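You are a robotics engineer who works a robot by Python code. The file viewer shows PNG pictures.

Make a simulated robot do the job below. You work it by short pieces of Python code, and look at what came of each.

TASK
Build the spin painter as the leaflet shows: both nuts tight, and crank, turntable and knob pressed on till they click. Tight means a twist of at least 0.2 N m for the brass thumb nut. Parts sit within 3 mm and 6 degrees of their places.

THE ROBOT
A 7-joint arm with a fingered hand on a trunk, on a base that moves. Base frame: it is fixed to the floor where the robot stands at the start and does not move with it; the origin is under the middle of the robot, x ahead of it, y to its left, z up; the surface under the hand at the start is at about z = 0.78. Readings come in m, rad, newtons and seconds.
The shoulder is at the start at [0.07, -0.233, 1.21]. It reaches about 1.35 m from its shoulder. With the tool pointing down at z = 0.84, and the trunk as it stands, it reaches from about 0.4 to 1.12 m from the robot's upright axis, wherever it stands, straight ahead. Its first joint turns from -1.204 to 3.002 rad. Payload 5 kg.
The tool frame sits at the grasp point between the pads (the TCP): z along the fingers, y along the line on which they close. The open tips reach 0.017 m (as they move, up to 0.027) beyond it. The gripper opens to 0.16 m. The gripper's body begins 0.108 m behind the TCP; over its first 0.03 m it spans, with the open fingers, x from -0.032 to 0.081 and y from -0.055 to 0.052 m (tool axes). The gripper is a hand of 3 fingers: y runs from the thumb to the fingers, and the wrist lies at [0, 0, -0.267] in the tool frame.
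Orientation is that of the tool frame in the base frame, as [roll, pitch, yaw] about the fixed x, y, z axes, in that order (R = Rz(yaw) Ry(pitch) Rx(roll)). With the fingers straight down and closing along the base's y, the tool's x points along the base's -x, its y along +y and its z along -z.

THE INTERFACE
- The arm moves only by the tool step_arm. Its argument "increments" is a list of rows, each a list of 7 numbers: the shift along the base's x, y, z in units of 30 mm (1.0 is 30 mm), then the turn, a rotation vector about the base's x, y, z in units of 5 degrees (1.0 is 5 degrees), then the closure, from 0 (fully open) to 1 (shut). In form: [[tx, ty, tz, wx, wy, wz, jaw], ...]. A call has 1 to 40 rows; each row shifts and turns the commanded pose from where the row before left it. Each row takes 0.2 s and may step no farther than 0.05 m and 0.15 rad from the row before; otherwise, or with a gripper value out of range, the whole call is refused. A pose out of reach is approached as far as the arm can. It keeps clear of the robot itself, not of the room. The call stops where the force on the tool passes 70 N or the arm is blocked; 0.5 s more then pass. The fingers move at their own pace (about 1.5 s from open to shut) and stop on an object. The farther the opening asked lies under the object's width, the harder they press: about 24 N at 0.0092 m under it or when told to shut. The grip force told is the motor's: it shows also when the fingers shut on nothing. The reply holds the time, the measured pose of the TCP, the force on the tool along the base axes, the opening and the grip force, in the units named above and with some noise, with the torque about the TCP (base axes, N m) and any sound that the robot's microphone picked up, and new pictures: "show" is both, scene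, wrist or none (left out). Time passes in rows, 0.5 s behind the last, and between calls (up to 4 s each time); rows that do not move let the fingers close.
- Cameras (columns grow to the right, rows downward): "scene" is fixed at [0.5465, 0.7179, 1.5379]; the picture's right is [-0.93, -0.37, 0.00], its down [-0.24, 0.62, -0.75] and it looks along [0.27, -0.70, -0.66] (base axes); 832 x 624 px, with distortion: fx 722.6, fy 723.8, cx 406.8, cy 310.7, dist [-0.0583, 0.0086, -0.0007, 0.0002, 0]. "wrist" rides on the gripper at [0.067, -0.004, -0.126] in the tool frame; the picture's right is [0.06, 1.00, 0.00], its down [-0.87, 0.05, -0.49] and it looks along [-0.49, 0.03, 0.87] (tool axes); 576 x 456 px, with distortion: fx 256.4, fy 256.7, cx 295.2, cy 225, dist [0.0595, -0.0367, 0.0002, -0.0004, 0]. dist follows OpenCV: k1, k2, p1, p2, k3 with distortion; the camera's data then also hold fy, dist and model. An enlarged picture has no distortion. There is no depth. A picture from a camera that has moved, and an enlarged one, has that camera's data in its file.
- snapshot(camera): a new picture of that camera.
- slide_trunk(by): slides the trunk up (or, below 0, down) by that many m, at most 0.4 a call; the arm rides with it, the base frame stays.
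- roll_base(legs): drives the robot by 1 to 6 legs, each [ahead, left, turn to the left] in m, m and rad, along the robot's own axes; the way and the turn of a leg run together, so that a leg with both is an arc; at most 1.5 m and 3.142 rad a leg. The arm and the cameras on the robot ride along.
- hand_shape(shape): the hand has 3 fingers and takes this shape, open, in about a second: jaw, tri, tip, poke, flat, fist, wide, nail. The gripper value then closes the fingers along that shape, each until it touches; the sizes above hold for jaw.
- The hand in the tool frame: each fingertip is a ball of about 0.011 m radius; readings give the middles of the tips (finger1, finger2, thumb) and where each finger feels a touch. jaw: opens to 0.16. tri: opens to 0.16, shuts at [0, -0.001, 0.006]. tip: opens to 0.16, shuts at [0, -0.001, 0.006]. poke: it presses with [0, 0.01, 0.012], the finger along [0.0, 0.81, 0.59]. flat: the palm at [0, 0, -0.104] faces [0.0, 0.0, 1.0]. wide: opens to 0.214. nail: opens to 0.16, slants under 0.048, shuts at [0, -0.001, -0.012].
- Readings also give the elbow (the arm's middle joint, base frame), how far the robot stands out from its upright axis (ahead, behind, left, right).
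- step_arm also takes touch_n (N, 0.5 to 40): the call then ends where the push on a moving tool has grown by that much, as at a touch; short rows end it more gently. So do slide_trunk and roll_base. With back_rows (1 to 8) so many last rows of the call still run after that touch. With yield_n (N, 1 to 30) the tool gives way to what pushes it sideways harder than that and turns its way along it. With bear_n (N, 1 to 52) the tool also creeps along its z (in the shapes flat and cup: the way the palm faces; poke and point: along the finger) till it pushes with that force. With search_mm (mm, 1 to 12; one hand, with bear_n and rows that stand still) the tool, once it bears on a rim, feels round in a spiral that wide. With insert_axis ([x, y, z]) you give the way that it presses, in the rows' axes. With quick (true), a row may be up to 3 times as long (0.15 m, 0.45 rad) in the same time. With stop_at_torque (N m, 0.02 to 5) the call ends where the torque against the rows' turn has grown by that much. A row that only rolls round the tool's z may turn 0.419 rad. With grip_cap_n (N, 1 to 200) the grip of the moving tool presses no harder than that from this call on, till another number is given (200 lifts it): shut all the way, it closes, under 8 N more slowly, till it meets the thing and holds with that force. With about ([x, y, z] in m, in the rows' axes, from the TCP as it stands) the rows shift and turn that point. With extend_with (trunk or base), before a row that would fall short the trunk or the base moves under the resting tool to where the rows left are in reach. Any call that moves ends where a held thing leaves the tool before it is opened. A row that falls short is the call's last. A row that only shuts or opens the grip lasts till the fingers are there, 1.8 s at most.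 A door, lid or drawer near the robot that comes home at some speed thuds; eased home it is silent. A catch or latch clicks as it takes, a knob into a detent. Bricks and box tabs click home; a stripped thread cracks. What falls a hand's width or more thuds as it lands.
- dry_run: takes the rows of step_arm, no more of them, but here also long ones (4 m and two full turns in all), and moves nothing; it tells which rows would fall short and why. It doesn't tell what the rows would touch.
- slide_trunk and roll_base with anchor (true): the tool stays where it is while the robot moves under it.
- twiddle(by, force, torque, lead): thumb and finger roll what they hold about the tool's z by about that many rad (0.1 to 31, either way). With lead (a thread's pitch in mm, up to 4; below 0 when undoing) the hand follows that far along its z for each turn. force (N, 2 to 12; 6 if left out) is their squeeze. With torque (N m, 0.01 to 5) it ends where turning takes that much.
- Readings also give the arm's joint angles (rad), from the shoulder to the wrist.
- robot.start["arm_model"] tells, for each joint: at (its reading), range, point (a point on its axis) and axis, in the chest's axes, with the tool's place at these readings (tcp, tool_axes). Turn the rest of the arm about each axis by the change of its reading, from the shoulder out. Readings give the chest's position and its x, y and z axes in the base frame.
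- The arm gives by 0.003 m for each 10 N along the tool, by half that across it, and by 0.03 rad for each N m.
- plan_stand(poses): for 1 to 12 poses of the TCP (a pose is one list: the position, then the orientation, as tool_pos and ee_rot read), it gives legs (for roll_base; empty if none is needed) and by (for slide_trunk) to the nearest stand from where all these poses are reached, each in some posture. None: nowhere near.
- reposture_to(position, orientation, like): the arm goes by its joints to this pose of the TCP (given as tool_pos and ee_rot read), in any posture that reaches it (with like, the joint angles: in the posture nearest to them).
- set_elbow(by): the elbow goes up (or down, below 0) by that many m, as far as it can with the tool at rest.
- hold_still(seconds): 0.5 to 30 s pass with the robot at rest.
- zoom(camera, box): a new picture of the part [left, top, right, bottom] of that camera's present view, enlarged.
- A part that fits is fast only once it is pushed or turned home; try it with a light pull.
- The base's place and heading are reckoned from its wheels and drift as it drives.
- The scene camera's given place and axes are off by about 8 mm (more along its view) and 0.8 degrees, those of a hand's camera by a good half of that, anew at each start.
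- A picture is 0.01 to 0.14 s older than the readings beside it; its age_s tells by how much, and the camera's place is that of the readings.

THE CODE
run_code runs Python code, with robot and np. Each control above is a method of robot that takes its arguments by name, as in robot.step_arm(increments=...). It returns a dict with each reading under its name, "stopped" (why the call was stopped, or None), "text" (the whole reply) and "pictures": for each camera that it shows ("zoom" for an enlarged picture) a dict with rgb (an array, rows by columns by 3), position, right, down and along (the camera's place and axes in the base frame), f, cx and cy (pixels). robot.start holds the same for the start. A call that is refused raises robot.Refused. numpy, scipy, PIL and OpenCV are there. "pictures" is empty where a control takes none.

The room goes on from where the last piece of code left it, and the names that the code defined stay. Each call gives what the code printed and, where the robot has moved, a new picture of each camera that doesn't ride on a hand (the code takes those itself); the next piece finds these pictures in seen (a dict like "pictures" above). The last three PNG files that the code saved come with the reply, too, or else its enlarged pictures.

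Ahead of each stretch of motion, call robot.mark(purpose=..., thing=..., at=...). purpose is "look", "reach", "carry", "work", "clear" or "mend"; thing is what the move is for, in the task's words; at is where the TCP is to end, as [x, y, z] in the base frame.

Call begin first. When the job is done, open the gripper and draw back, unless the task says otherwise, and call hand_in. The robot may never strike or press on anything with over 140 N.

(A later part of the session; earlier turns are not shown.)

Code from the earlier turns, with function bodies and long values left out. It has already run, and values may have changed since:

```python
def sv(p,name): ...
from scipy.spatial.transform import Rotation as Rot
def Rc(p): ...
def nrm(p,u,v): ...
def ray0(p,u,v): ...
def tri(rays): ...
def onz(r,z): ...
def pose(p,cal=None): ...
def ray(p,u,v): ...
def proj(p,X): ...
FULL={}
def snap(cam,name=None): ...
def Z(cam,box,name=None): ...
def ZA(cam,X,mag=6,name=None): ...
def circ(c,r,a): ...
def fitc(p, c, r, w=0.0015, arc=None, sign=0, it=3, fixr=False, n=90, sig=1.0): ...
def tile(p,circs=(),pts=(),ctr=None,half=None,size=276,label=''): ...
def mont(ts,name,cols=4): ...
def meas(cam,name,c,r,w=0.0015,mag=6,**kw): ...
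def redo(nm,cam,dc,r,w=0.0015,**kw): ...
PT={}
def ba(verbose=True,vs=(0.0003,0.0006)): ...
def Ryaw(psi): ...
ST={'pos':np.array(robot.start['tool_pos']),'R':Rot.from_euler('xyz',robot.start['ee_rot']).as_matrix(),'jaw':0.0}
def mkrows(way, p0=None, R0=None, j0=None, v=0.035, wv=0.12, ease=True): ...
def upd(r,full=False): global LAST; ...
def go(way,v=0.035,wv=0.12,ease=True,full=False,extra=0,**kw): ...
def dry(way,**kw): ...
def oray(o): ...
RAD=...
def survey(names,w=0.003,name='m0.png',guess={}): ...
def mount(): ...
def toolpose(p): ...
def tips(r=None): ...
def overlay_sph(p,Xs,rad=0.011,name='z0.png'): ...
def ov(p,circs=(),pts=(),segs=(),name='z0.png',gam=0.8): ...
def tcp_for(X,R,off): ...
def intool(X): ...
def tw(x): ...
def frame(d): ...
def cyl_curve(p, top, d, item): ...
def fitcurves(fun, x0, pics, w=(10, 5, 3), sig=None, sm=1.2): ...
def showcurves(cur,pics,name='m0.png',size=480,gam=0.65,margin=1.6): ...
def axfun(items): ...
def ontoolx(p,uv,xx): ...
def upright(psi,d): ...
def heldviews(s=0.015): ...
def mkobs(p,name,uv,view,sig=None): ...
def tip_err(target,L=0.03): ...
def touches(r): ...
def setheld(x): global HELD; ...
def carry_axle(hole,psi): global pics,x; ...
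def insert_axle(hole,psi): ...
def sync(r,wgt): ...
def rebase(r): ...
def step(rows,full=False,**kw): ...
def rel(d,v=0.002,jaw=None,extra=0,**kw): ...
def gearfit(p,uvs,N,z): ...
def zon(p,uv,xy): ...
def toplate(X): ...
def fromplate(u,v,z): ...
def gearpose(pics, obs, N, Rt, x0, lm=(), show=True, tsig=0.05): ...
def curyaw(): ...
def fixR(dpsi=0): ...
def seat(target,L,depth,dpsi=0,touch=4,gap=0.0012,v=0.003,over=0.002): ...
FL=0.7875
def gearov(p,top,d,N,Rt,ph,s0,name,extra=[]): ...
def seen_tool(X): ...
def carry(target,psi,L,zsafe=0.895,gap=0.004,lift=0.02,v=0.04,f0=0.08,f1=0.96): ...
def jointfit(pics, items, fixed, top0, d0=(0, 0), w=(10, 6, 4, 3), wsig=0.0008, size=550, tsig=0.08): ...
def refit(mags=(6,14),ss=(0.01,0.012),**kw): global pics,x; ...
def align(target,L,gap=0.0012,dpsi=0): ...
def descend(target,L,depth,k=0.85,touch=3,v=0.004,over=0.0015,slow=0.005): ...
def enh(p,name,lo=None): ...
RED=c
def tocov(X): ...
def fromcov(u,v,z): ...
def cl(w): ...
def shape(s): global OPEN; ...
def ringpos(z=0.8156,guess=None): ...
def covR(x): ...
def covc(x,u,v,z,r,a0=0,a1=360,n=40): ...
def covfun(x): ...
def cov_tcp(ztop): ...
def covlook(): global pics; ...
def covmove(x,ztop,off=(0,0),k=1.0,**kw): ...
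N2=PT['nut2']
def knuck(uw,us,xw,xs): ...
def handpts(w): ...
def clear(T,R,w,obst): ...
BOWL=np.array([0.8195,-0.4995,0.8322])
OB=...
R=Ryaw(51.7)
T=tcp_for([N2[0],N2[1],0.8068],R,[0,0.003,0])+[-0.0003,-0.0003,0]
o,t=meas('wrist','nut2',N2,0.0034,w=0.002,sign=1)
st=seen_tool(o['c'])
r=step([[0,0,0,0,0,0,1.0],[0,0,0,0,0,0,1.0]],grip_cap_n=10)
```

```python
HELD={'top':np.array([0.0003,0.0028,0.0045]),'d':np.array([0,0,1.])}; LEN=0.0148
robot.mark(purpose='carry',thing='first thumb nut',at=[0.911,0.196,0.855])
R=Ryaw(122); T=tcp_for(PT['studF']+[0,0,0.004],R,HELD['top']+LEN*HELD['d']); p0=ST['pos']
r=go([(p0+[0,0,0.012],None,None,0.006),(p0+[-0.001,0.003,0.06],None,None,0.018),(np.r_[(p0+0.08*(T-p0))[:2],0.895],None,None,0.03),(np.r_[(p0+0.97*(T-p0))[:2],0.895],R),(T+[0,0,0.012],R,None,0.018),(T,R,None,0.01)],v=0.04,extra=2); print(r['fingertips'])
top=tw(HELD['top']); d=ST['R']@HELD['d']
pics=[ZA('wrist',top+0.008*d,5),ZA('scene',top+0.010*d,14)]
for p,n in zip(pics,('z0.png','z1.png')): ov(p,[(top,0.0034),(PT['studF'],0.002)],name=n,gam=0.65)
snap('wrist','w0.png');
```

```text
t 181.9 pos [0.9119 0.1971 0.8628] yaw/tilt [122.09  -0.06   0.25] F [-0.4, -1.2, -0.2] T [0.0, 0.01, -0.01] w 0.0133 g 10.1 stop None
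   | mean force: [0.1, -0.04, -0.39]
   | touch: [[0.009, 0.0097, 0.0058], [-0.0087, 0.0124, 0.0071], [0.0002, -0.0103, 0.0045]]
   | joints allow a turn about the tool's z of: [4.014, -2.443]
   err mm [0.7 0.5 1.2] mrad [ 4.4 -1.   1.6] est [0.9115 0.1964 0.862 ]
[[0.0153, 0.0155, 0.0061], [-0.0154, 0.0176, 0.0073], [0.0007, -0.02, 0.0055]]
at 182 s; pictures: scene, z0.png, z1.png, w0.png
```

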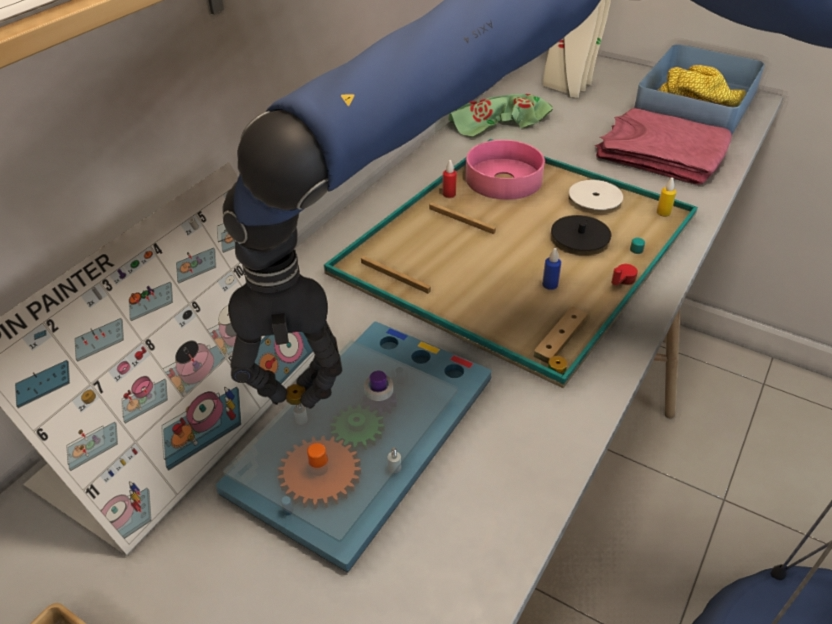

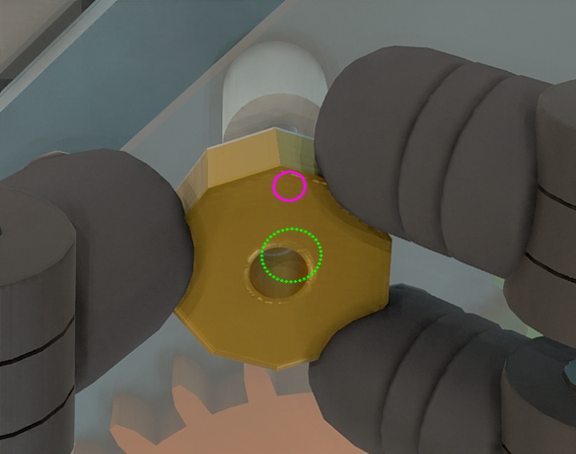

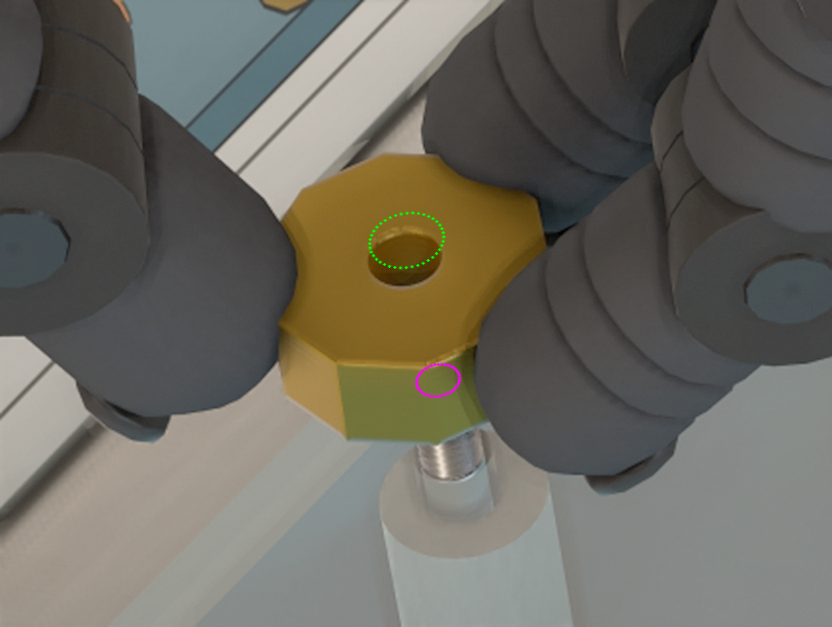

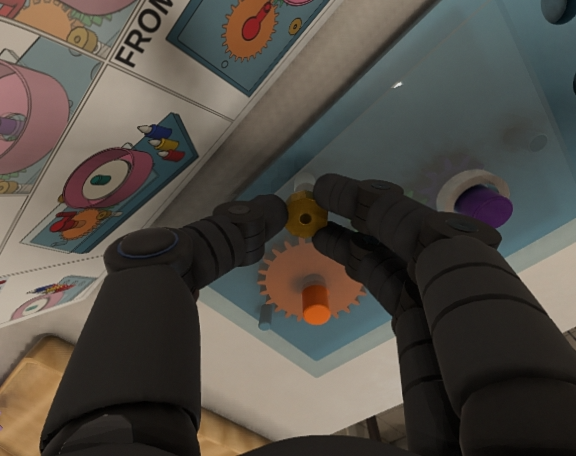

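```python
cS,r_,e,_=fitc(pics[1],np.r_[PT['studF'][:2],0.8222],0.008,0.001,arc=[(40,230)],fixr=True); print('spacer',cS-np.r_[PT['studF'][:2],0.8222],e)
cW,r_,e,_=fitc(pics[0],np.r_[cS[:2],0.7993],0.008,0.002,arc=[(-140,30)],fixr=True); print('spacer base seen',cW[:2]-cS[:2],e)
LM=[(0,proj(pics[0],cW),np.r_[cS[:2],0.7993])]
for th in (0.009,0.010,0.011):
    Rn=0.0133
    obs=[(1,(405,257),0.0002,0),(0,(279,272),0.0002,0)]+[(1,uv,0.0003,Rn) for uv in[(386,153),(302,187),(279,325),(337,367),(431,366),(539,197)]]+[(1,uv,th,Rn) for uv in[(347,439),(438,443),(283,392)]]+[(0,uv,0.0003,Rn) for uv in[(208,187),(277,165),(391,238),(174,311),(210,355),(280,369),(390,306)]]+[(0,uv,th,Rn) for uv in[(206,149),(274,127)]]
    x=gearpose(pics,obs,10,Rn,np.r_[top+[0,0.002,0],0,0,np.radians(-55)],lm=LM)
```

```text
spacer [-0.00063547  0.00008379  0.        ] 3.5422380334953e-05
spacer base seen [0.00044005 0.00125398] 3.031583390067892e-05
top [0.9084 0.1964 0.8571] tilt [ 0.0291 -0.0103] phase 18.66 woff [-0.5 -1.1 -0.1] dR 0.43 sd [ 0.2  0.3  0.3 15.1 13.   6.5] rms 1.38
top [0.9084 0.1964 0.8571] tilt [ 0.0364 -0.0085] phase 18.57 woff [-0.5 -1.1 -0.1] dR 0.41 sd [ 0.2  0.3  0.3 13.4 12.6  6.4] rms 1.01
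top [0.9085 0.1963 0.8573] tilt [ 0.0427 -0.0019] phase 18.5 woff [-0.5 -1.1 -0.2] dR 0.29 sd [ 0.2  0.2  0.3 12.5 12.6  6.4] rms 0.94
at 182 s; pictures: none, as the robot has not moved
```

```python
def handsph():
    H=handpts(max(LAST['gripper_width'],0)); P=H[:,:3].copy(); tt=np.array(LAST['fingertips'])
    for i,j in((1,0),(2,1),(0,2)):
        m=np.where(H[:,4]==i)[0]; P[m]+=tt[j]-P[m[0]]
    tp,tR=toolpose(FULL['wrist']); return tp+P@tR.T,H[:,3]
def visible(p,X,marg=0.001):
    C,r=handsph(); o=pose(p)[0]; d=X-o; L=np.linalg.norm(d,axis=1); d=d/L[:,None]; t=np.clip(d@(C-o).T,0,L[:,None]); q=o+t[...,None]*d[:,None]-C
    uv=proj(p,X); H,W=p['rgb'].shape[:2]
    return (np.linalg.norm(q,axis=2)>r+marg).all(1)&(uv[:,0]>5)&(uv[:,0]<W-5)&(uv[:,1]>5)&(uv[:,1]<H-5)
def nutfit(pics,x0,spacer=None,w=(8,5,3,2),free=False,wsig=0.0008,show=True,extra=[]):
    # x: top xyz, tilt xy, phase, woff xyz, Rn, th
    def vert(x,k,s):
        d=np.array([x[3],x[4],-1.]); d/=np.linalg.norm(d); a=x[5]+k*np.pi/5; e=np.array([np.cos(a),np.sin(a),0]); e-=d*(e@d); return x[:3]+s*d+x[9]*e/np.linalg.norm(e)
    tt=np.linspace(0.15,0.85,8)[:,None]; x=np.array(x0,float); sel=[]
    for i,p in enumerate(pics):
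        o=pose(p)[0]
        for k in range(10):
            a=x[5]+(k+0.5)*np.pi/5; v=(o-x[:3]); fac=(np.cos(a)*v[0]+np.sin(a)*v[1]-0.0127)/np.linalg.norm(v)
            for bot in ([0,1] if fac>0.1 else [0]):
                s=x[10] if bot else 0.0004; X=vert(x,k,s)*(1-tt)+vert(x,k+1,s)*tt; m=visible(p,X)
                if m.sum()>=3: sel.append((i,k,bot,m))
    def f(x):
        off=lambda i:(x[6:9] if pics[i]['cam']=='wrist' else 0); d=np.array([x[3],x[4],-1.]); out=[]
        for i,k,bot,m in sel:
            s=x[10] if bot else 0.0004; out.append((i,(vert(x,k,s)*(1-tt)+vert(x,k+1,s)*tt)[m]-off(i)))
        for i in range(len(pics)): out.append((i,cyl_curve(pics[i],x[:3]-off(i),d,('rim',0.0003,0.00338,0,360))))
        if spacer is not None: out.append((0,cyl_curve(pics[0],spacer-off(0),np.array([0,0,-1.]),('rim',0,0.008,-170,-25))))
        for i,X,it in extra: out.append((i,cyl_curve(pics[i],np.array(X)-off(i),np.array([0,0,-1.]),it)))
        return out
    fs=0.0005 if free else 1e-6
    x,sd,e=fitcurves(f,x,pics,w=w,sig=np.array([.01,.01,.01,.1,.1,.2,wsig/3,wsig/3,wsig/3,fs,fs]))
    print('top',x[:3].round(4),'tilt',x[3:5].round(4),'ph',round(np.degrees(x[5])%36,1),'woff',(x[6:9]*1e3).round(1),'R,th',(x[9:]*1e3).round(2),'sd',(sd[:6]*1e3).round(1),'e',round(e,3))
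    if show: showcurves(f(x),pics,size=550,margin=1.25)
    return x
SPF=np.r_[cS[:2],0.7993]
x=nutfit(pics,[*x[:9],0.0136,0.0105],SPF,free=True); XN=x.copy()
setheld(x); print(tip_err(PT['studF'],LEN))
```

```text
top [0.9087 0.1963 0.8572] tilt [ 0.0297 -0.0152] ph 18.4 woff [-0.4 -1.1 -0.6] R,th [13.58 10.66] sd [0.  0.  0.1 4.8 4.7 7.7] e 0.043
held [-0.0014  0.0025  0.0048] [ 0.031 -0.015  0.999]
[0.0002641  0.00173772 0.0044703 ]
at 182 s; pictures: m0.png
```

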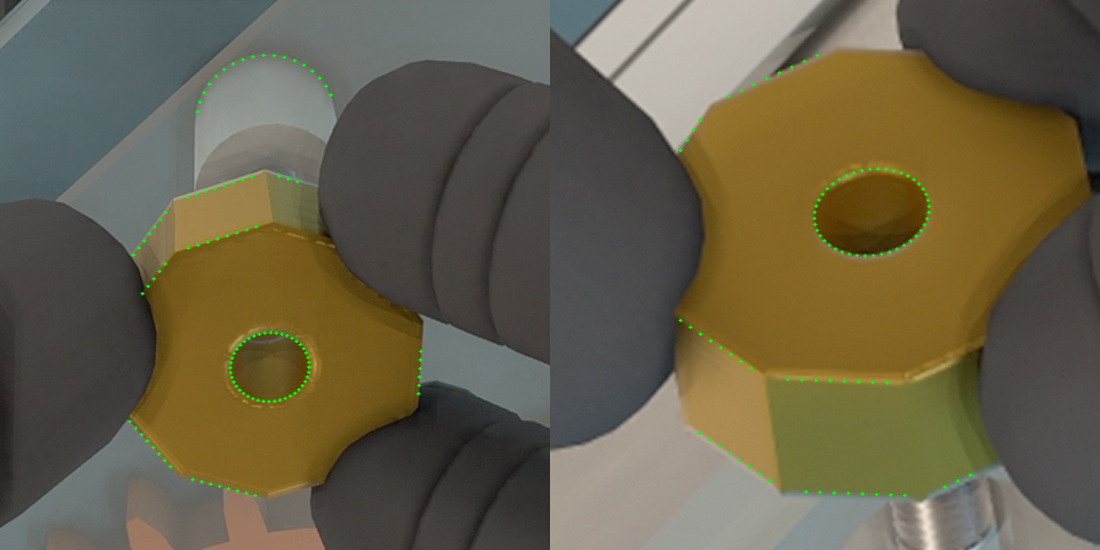

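```python
def nutlook(spacer,ph=None,w=(12,6,3,2),**kw):
    global pics,x,XN
    top=tw(HELD['top']); d=ST['R']@HELD['d']
    pics=[ZA('wrist',top+0.008*d,5),ZA('scene',top+0.010*d,14)]
    x=nutfit(pics,[*top,*(d[:2]/-d[2]),XN[5] if ph is None else ph,0,0,0,*XN[9:11]],spacer,w=w,**kw); XN=x.copy(); setheld(x)
r=align(PT['studF']+[0,0.0003,0],LEN,gap=0.0015); nutlook(SPF); print(tip_err(PT['studF'],LEN))
```

```text
t 182.8 pos [0.9122 0.195  0.8589] yaw/tilt [121.9    1.71   1.01] F [0.0, 0.3, -0.7] T [-0.01, -0.01, 0.02] w 0.0133 g 9.6 stop None
   | touch: [[0.009, 0.0092, 0.0054], [-0.009, 0.0126, 0.0069], [-0.0003, -0.0091, 0.0052]]
   | joints allow a turn about the tool's z of: [4.189, -2.443]
   err mm [0.7 0.7 0.8] mrad [ 2.3  0.2 -1.5] est [0.9119 0.1948 0.8589]
top [0.9088 0.1949 0.8549] tilt [0.0024 0.0043] ph 18.2 woff [-0.5 -0.4  0.8] R,th [13.58 10.66] sd [0.  0.  0.1 4.9 4.2 8.5] e 0.046
held [-0.0016  0.0025  0.0042] [ 0.028 -0.02   0.999]
[-0.00000651  0.00059677  0.00214459]
at 183 s; pictures: scene, m0.png
```

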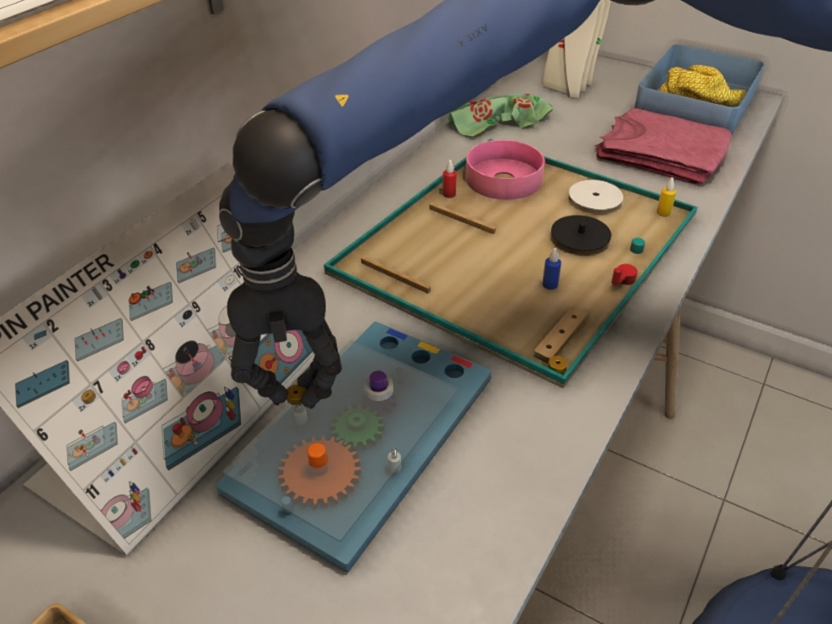

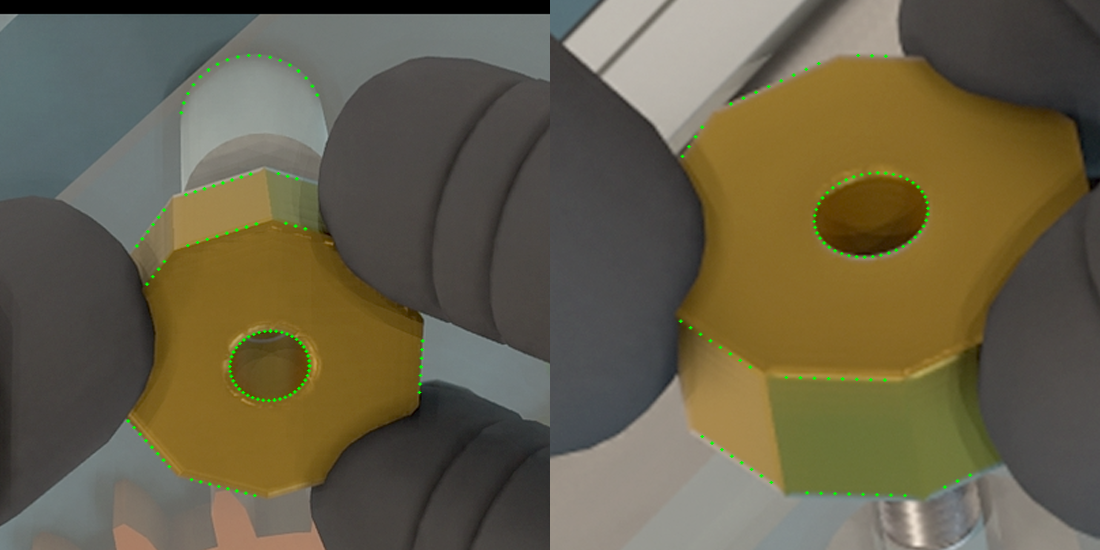

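```python
r=descend(PT['studF'],LEN,0.008,k=0.8,touch=2.5,v=0.0012,slow=0.002); print(r['fingertips'])
nutlook(SPF); print(tip_err(PT['studF'],LEN))
```

```text
t 184.9 pos [0.9121 0.1925 0.852 ] yaw/tilt [121.98   1.89   0.99] F [-1.4, 1.4, -1.1] T [-0.02, 0.02, 0.0] w 0.013 g 9.8 stop stopped in row 8: the force on the tool changed by as much as was asked; the commanded pose now lies on the row's line, as far along as the tool got
   | touch: [[0.0085, 0.0094, 0.0067], [-0.0094, 0.0118, 0.0066], [0.0001, -0.0103, 0.0049]]
   | joints allow a turn about the tool's z of: [4.189, -2.443]
   | stopped in row 8: the force on the tool changed by as much as was asked; the commanded pose now lies on the row's line, as far along as the tool got
tip [-0.0003 -0.0013 -0.005 ]
[[0.0153, 0.0155, 0.0061], [-0.0154, 0.0176, 0.0073], [0.0007, -0.02, 0.0055]]
top [0.9087 0.1945 0.8464] tilt [-0.0076  0.0059] ph 18.2 woff [-0.2  1.5 -0.4] R,th [13.58 10.66] sd [0.  0.  0.1 4.4 4.1 8.3] e 0.046
held [-0.0028  0.0016  0.0056] [ 0.023 -0.016  1.   ]
[-0.00026182  0.00022234 -0.00632813]
at 185 s; pictures: scene, m0.png
```

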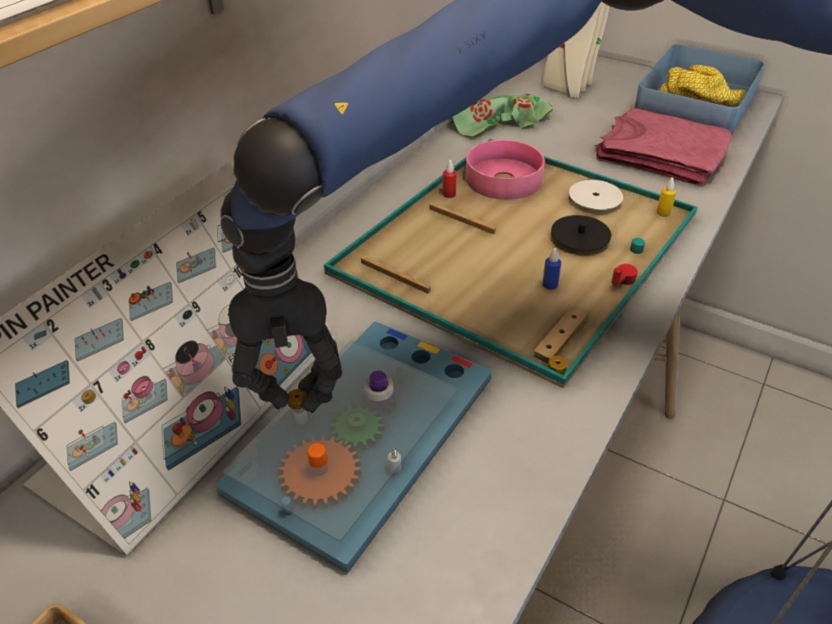

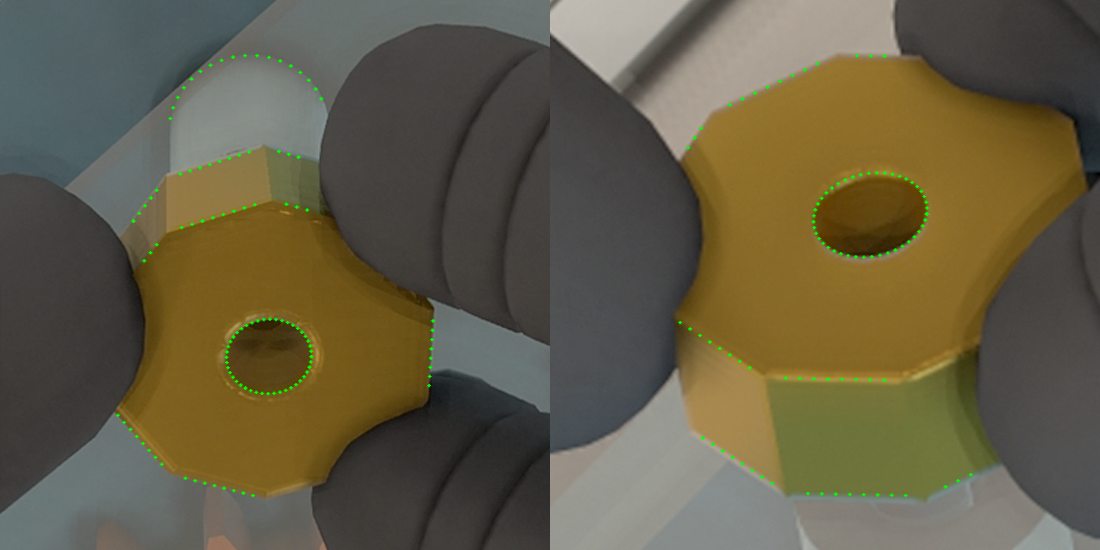

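```python
robot.mark(purpose='work',thing='first thumb nut',at=[0.909,0.192,0.847])
nt=seen_tool(x[:3]-x[6:9]); print(nt); HELD['top']=nt.copy()
def turnrows(deg,pivot_tool,stepdeg=8,dz=0.0,shift=(0,0)):
    n=int(np.ceil(abs(deg)/stepdeg)); arm=-(ST['R']@pivot_tool); rows=[]; prev=arm
    for i in range(1,n+1):
        a=Rot.from_euler('z',deg*i/n,degrees=True).as_matrix()@arm; d=a-prev+[0,0,dz/n]; prev=a
        if i==1: d=d+[*shift,0]
        rows.append([*(float(v) for v in d/0.03),0,0,deg/n/5,ST['jaw']])
    return rows
rows=[[0,0,0,0,0,0,1.0]]*3+turnrows(-128,nt,shift=(-0.0003,0.0003))
r=step(rows,bear_n=3,stop_at_torque=0.15); print(r['fingertips'])
top=np.r_[PT['studF'][:2],0.8455]
ov(ZA('wrist',top-[0,0,0.008],5),[(top,0.0034)],name='z0.png',gam=0.65); ov(ZA('scene',top-[0,0,0.008],14),[(top,0.0034)],name='z1.png',gam=0.65);
```

```text
[-0.00191601  0.00234732  0.00527783]
t 189.1 pos [0.9069 0.1915 0.85  ] yaw/tilt [-5.78 -1.78  1.04] F [2.2, 3.2, 4.3] T [0.02, 0.0, 0.04] w 0.012 g 9.7 stop None
   | touch: [[0.0092, 0.0087, 0.0071], [-0.0103, 0.0117, 0.0069], [-0.0001, -0.0102, 0.0047]]
   | joints allow a turn about the tool's z of: [1.745, -4.712]
[[0.0153, 0.0149, 0.0064], [-0.0148, 0.0174, 0.0073], [0.0007, -0.0193, 0.0043]]
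at 189 s; pictures: scene, z0.png, z1.png
```

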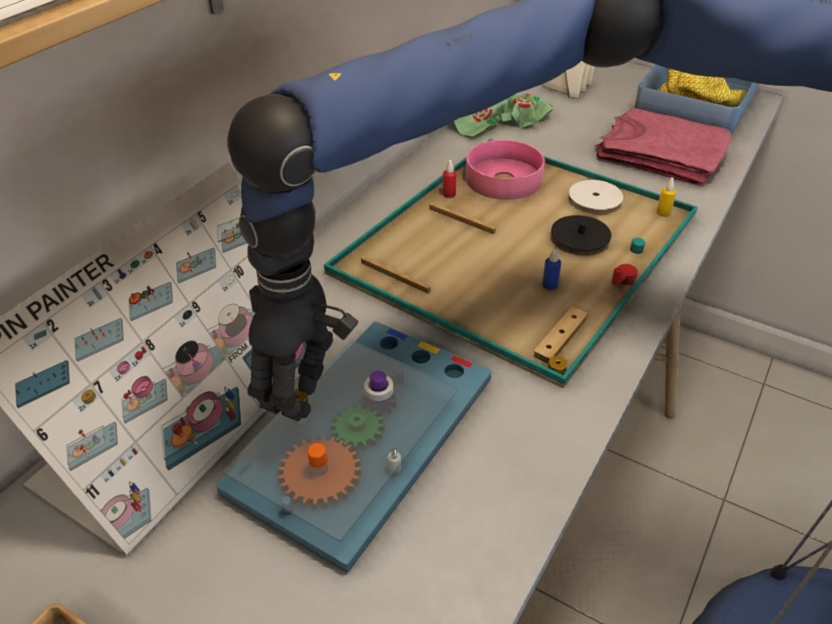

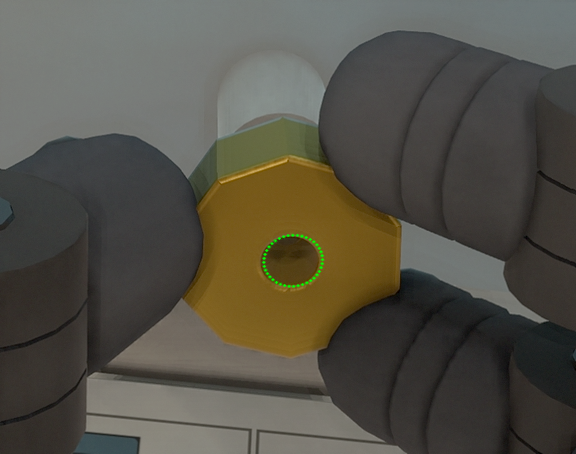

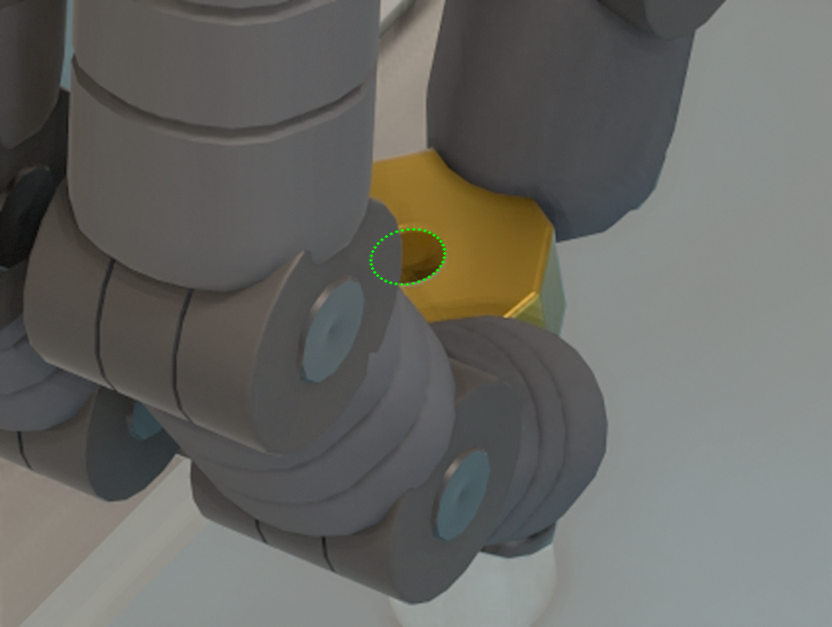

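```python
R=Ryaw(-6); T=tcp_for([*PT['studF'][:2],0.8487],R,[0,0.002,0])
rows=[[0,0,0,0,0,0,cl(0.026)]]+mkrows([(T,R,cl(0.026))],j0=cl(0.026),v=0.002,wv=0.02,ease=False)
r=step(rows)
def nutz(stud,z0,name=None):
    p=ZA('scene',np.r_[stud[:2],z0],14); c,r_,e,_=fitc(p,np.r_[stud[:2],z0],0.00338,0.001,arc=[(-60,100)],sign=1,fixr=True)
    if name: ov(p,[(c,r_)],name=name,gam=0.65)
    return zon(p,proj(p,c),stud)
print('before',nutz(PT['studF'],0.8455))
def twid(**kw):
    r=robot.twiddle(**kw); upd(r); rebase(r); ST['jaw']=cl(r['gripper_width']); print(r['fingertips'],r['joint angles']); return r
r=twid(by=6.28,force=8,torque=0.28,lead=0.4)
top=np.r_[PT['studF'][:2],0.8445]
ov(ZA('wrist',top-[0,0,0.008],5),[(top,0.0034)],name='z0.png',gam=0.65); ov(ZA('scene',top-[0,0,0.008],14),[(top,0.0034)],name='z1.png',gam=0.65);
```

```text
t 191.9 pos [0.9086 0.1916 0.8466] yaw/tilt [-6.    0.02 -0.28] F [-0.4, 0.5, 0.6] T [0.0, -0.01, 0.02] w 0.0255 g 0.0 stop None
   | joints allow a turn about the tool's z of: [1.92, -4.712]
   err mm [ 0.2 -0.7 -1.5] mrad [-4.9  0.4  0.1] est [0.9087 0.1921 0.8482]
before (np.float64(0.8452), np.float64(0.0002))
t 229.5 pos [0.9083 0.1948 0.8475] yaw/tilt [-6.25  0.05  0.2 ] F [0.0, -1.4, 0.4] T [-0.03, -0.02, 0.01] w 0.0182 g 0.1 stop None
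   | mean force: [-0.13, -0.19, 0.12]
   | touch: [-, -, [0.0014, -0.0129, 0.0044]]
   | fingers rolled: 6.283
   | strokes: 6
[[0.0155, 0.0186, 0.0061], [-0.0149, 0.0202, 0.0067], [-0.0001, -0.0229, 0.0057]] [1.648, -0.124, -1.761, 0.873, -1.463, 0.183, 1.11]
at 229 s; pictures: scene, z0.png, z1.png
```

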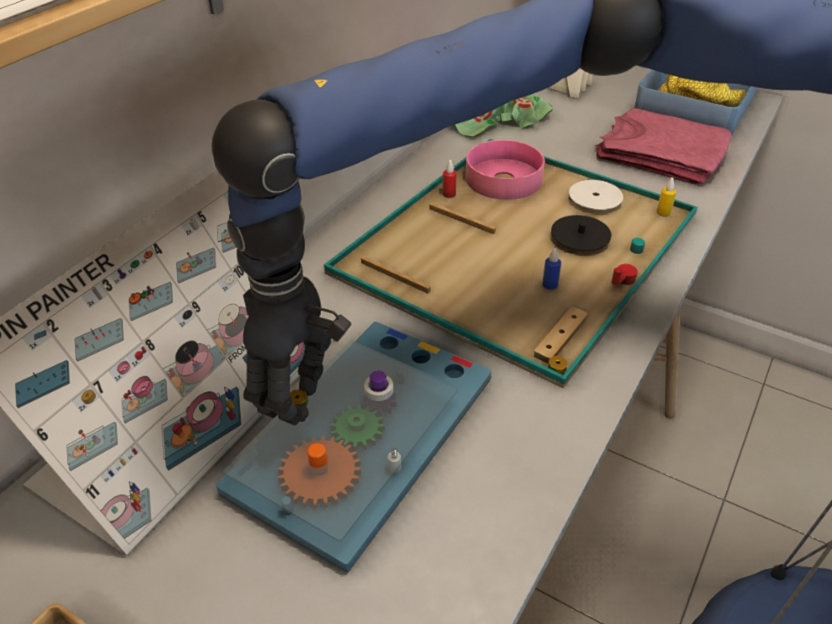

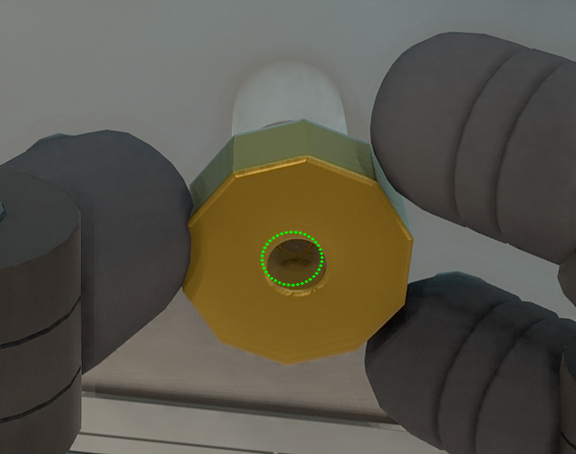

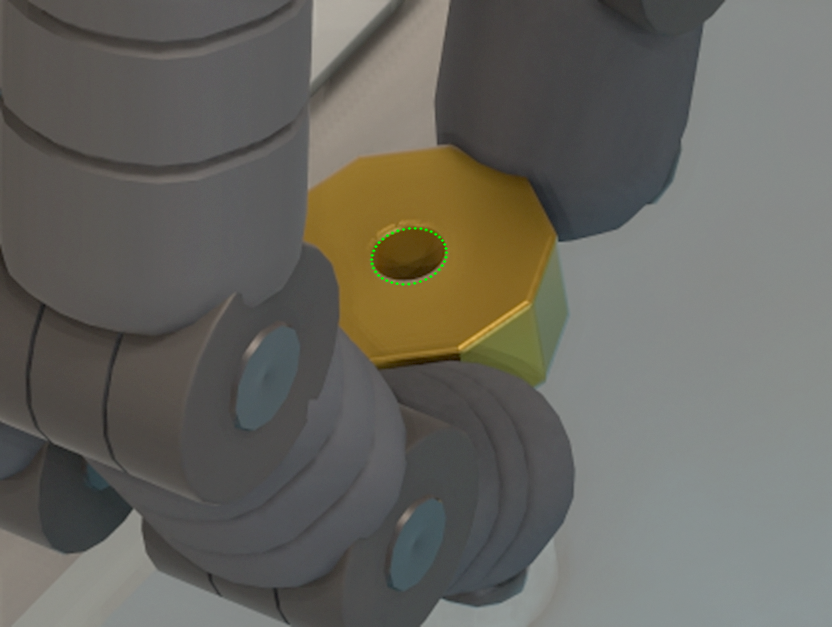

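```python
print('after',nutz(PT['studF'],0.8448,'z0.png')); print(LAST['text'])
snap('scene')
for k in ('wr','wb','studN'):
    oo,t=meas('scene',k,PT[k],RAD[k][0],w=0.001,sign=0); print(k,(oo['c']-PT[k]).round(4))
HELD={'top':intool(np.r_[PT['studF'][:2],0.8449]),'d':ST['R'].T@np.array([0,0,-1.])}
top=tw(HELD['top']); pics=[ZA('wrist',top-[0,0,0.008],5),ZA('scene',top-[0,0,0.01],14)]
x=nutfit(pics,[*top,0,0,np.radians(-6),0,0,0,*XN[9:11]],SPF,w=(12,6,3,2))
```

```text
after (np.float64(0.8446), np.float64(0.0002))
t: 229.5
tool_pos: [0.9094, 0.1932, 0.8484]
ee_rot: [3.137, -0.001, 3.031]
ft_force: [0.0, -1.4, 0.4]
mean force: [-0.13, -0.19, 0.12]
ft_torque: [-0.03, -0.02, 0.01]
gripper_width: 0.0182
grasp_force: 0.1
shape: tip
fingertips: [[0.0155, 0.0186, 0.0061], [-0.0149, 0.0202, 0.0067], [-0.0001, -0.0229, 0.0057]]
touch: [-, -, [0.0014, -0.0129, 0.0044]]
joint angles: [1.648, -0.124, -1.761, 0.873, -1.463, 0.183, 1.11]
elbow: [0.6211, -0.1273, 1.2495]
trunk travel left (down, up): [-0.603, 0.337]
robot x, y, heading: [0.0023, 0.0015, -0.001]
stands out: [0.967, 0.28, 0.28, 0.311]
chest position: [0.0065, -0.0005, 1.2134]
chest axes: [[1.0, -0.0001, -0.0056], [0.0001, 1.0, 0.0009], [0.0056, -0.0009, 1.0]]
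fingers rolled: 6.283
strokes: 6
wr [ 0.     -0.0001  0.    ]
wb [ 0.0001 -0.      0.    ]
studN [0.0001 0.     0.    ]
top [0.9088 0.1943 0.8451] tilt [-0.0081  0.0072] ph 29.3 woff [-0.8 -0.5  0.1] R,th [13.58 10.66] sd [0.1 0.1 0.1 3.3 4.8 7.3] e 0.05
at 229 s; pictures: z0.png, m0.png
```

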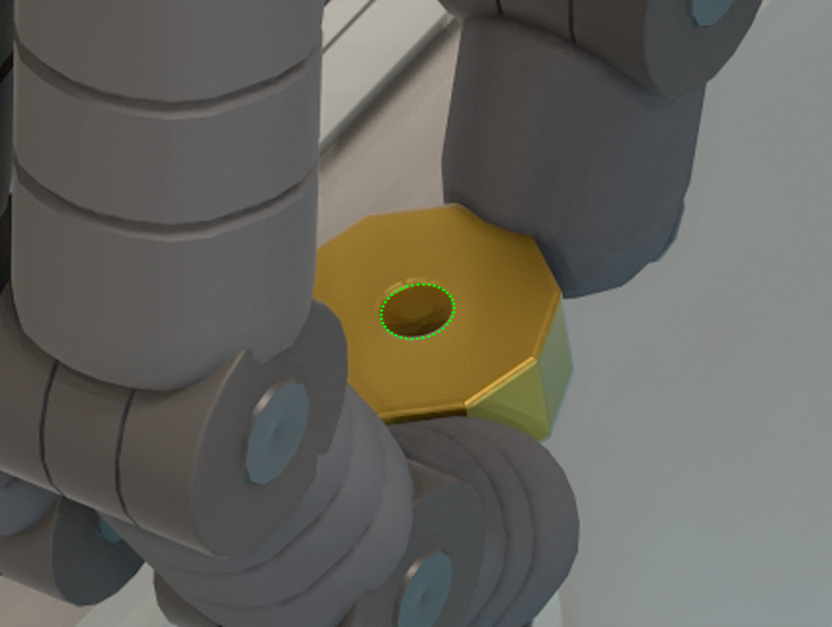

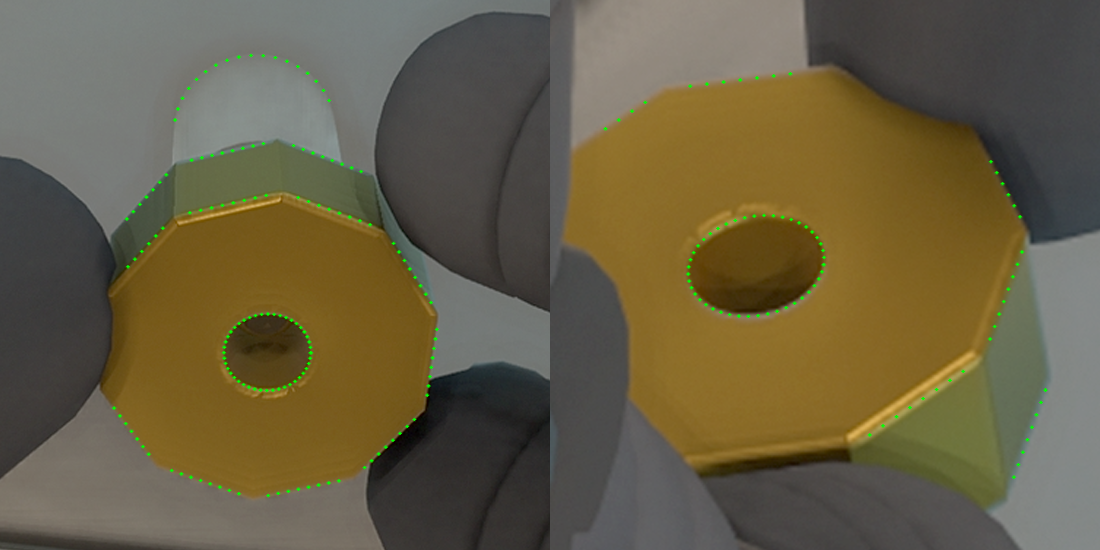

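```python
def rollrows(deg,jaw,st=22.0):
    n=int(np.ceil(abs(deg)/st)); wts=np.ones(n+1); wts[0]=wts[-1]=0.5
    ax=-ST['R'][:,2]; return [[0,0,0,*(float(v) for v in ax*deg*w/wts.sum()/5),jaw] for w in wts]
nt=seen_tool(x[:3]-x[6:9]); print('nut in tool',nt)
R=Ryaw(-6.25); dxy=ST['R']@np.array([nt[0],nt[1],0]); T=ST['pos']+[dxy[0],dxy[1],0.001]
WO=cl(0.036)
rows=[[0,0,0,0,0,0,WO]]+mkrows([(T,R,WO)],j0=WO,v=0.002,ease=False)
r=step(rows)
print(robot.dry_run(increments=rollrows(200,WO)+rollrows(-295,WO))['text'])
r=step(rollrows(200,WO),full=True)
def nutin(stud,z):
    o,t=meas('wrist','n',np.r_[stud[:2],z],0.00338,w=0.002,sign=1); return seen_tool(o['c']).round(4),round(o['r'],5),round(o['e'],5)
print(nutin(PT['studF'],0.845)); snap('wrist','w0.png');
```

```text
nut in tool [-0.00123672  0.000172    0.00254221]
t 230.7 pos [0.91   0.1958 0.8497] yaw/tilt [-6.22 -0.1  -0.34] F [-0.1, -0.4, 0.2] T [-0.03, 0.03, 0.01] w 0.0357 g 0.0 stop None
   | joints allow a turn about the tool's z of: [1.92, -4.712]
   err mm [-0.2  1.3  0.9] mrad [-5.9 -1.8  0.5] est [0.9098 0.1947 0.8491]
every row is in reach
fingertips at the last pose, as now bent (base frame): [[0.94, 0.205, 0.843], [0.934, 0.175, 0.842], [0.88, 0.201, 0.844]]
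t: 233.4
tool_pos: [0.9094, 0.1941, 0.8487]
ee_rot: [3.141, 0.006, 0.237]
ft_force: [0.2, -0.9, 0.3]
ft_torque: [0.0, -0.02, 0.04]
gripper_width: 0.0357
grasp_force: 0.1
shape: tip
fingertips: [[0.0147, 0.0296, 0.0059], [-0.0148, 0.0287, 0.0068], [0.0003, -0.0302, 0.0053]]
joint angles: [1.944, -0.243, -2.445, 1.08, -0.805, 0.742, -1.923]
elbow: [0.5874, -0.0751, 1.3808]
joints allow a turn about the tool's z of: [5.411, -1.222]
trunk travel left (down, up): [-0.603, 0.337]
robot x, y, heading: [0.0023, 0.0015, -0.001]
stands out: [0.999, 0.28, 0.28, 0.318]
chest position: [0.0068, -0.0009, 1.2121]
chest axes: [[1.0, 0.0, -0.0058], [0.0, 1.0, 0.0007], [0.0058, -0.0007, 1.0]]
   err mm [-0.7  0.2 -0.1] mrad [ 1.   7.6 -0.1] est [0.9097 0.1947 0.849 ]
(array([-0.0005,  0.0002,  0.0037]), np.float64(0.00378), 0.00011)
at 233 s; pictures: scene, w0.png
```

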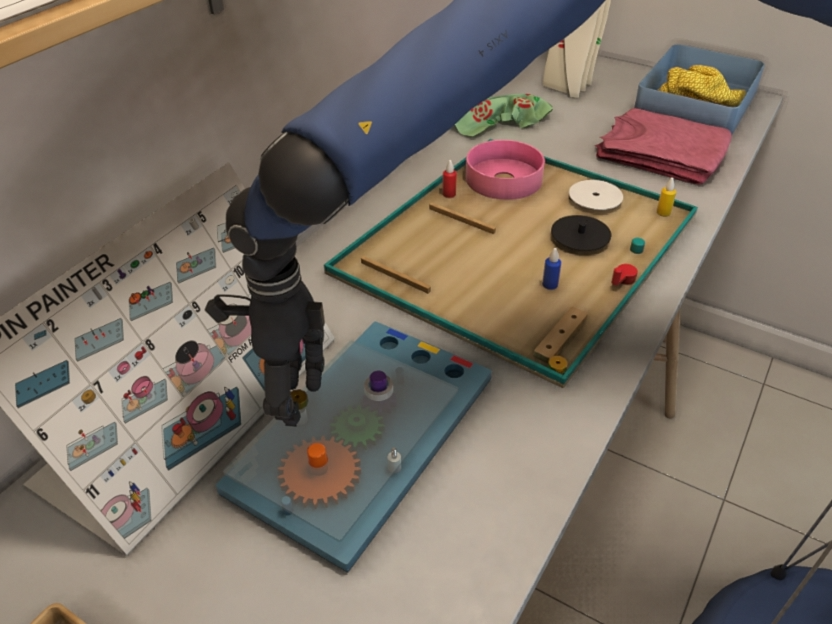

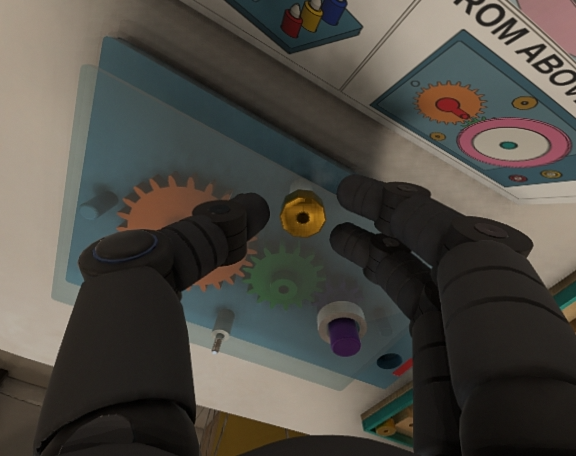

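```python
r=step([[0,0,0,0,0,0,1.0]],grip_cap_n=9); print(r['fingertips'])
r=step(rollrows(-285,1.0,st=16),stop_at_torque=0.12); print(r['fingertips'],r['joint angles'])
print(nutz(PT['studF'],0.844,'z0.png'),nutin(PT['studF'],0.844)); ZA('wrist',np.r_[PT['studF'][:2],0.838],5,'z1.png');
```

```text
t 234.7 pos [0.9093 0.195  0.8494] yaw/tilt [-166.54    0.48   -0.09] F [0.6, -0.3, 0.6] T [0.0, 0.02, -0.04] w 0.0163 g 4.2 stop None
   | mean force: [0.24, -0.13, 0.16]
   | touch: [[0.0116, 0.0091, 0.0073], [-0.0075, 0.0112, 0.0072], [-0.0013, -0.0126, 0.0053]]
   | joints allow a turn about the tool's z of: [5.411, -1.222]
   err mm [-0.6  0.3  0.4] mrad [ 1.7 10.  -5. ] est [0.9095 0.1947 0.849 ]
[[0.0149, 0.0173, 0.0069], [-0.0152, 0.0174, 0.0066], [-0.0004, -0.0235, 0.0039]]
t 239.0 pos [0.9091 0.1952 0.8479] yaw/tilt [-91.59   0.35  -0.05] F [-0.4, -3.4, -0.1] T [0.02, 0.02, 0.03] w 0.0169 g 8.7 stop None
   | touch: [[0.0091, 0.0082, 0.0055], [-0.0088, 0.0084, 0.0065], [-0.0003, -0.0123, 0.0035]]
   | joints allow a turn about the tool's z of: [0.349, -6.109]
   err mm [-1.1  0.8 -0.9] mrad [-1.7  4.4 -5.8] est [0.9093 0.1948 0.8487]
[[0.015, 0.0142, 0.0059], [-0.015, 0.0155, 0.006], [0.0002, -0.0227, 0.0047]] [1.74, -0.148, -1.983, 0.925, -1.318, 0.394, 2.688]
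(np.float64(0.8441), np.float64(0.0)) (array([-0.0004,  0.0005,  0.0039]), np.float64(0.00336), 2e-05)
at 239 s; pictures: scene, z0.png, z1.png
```

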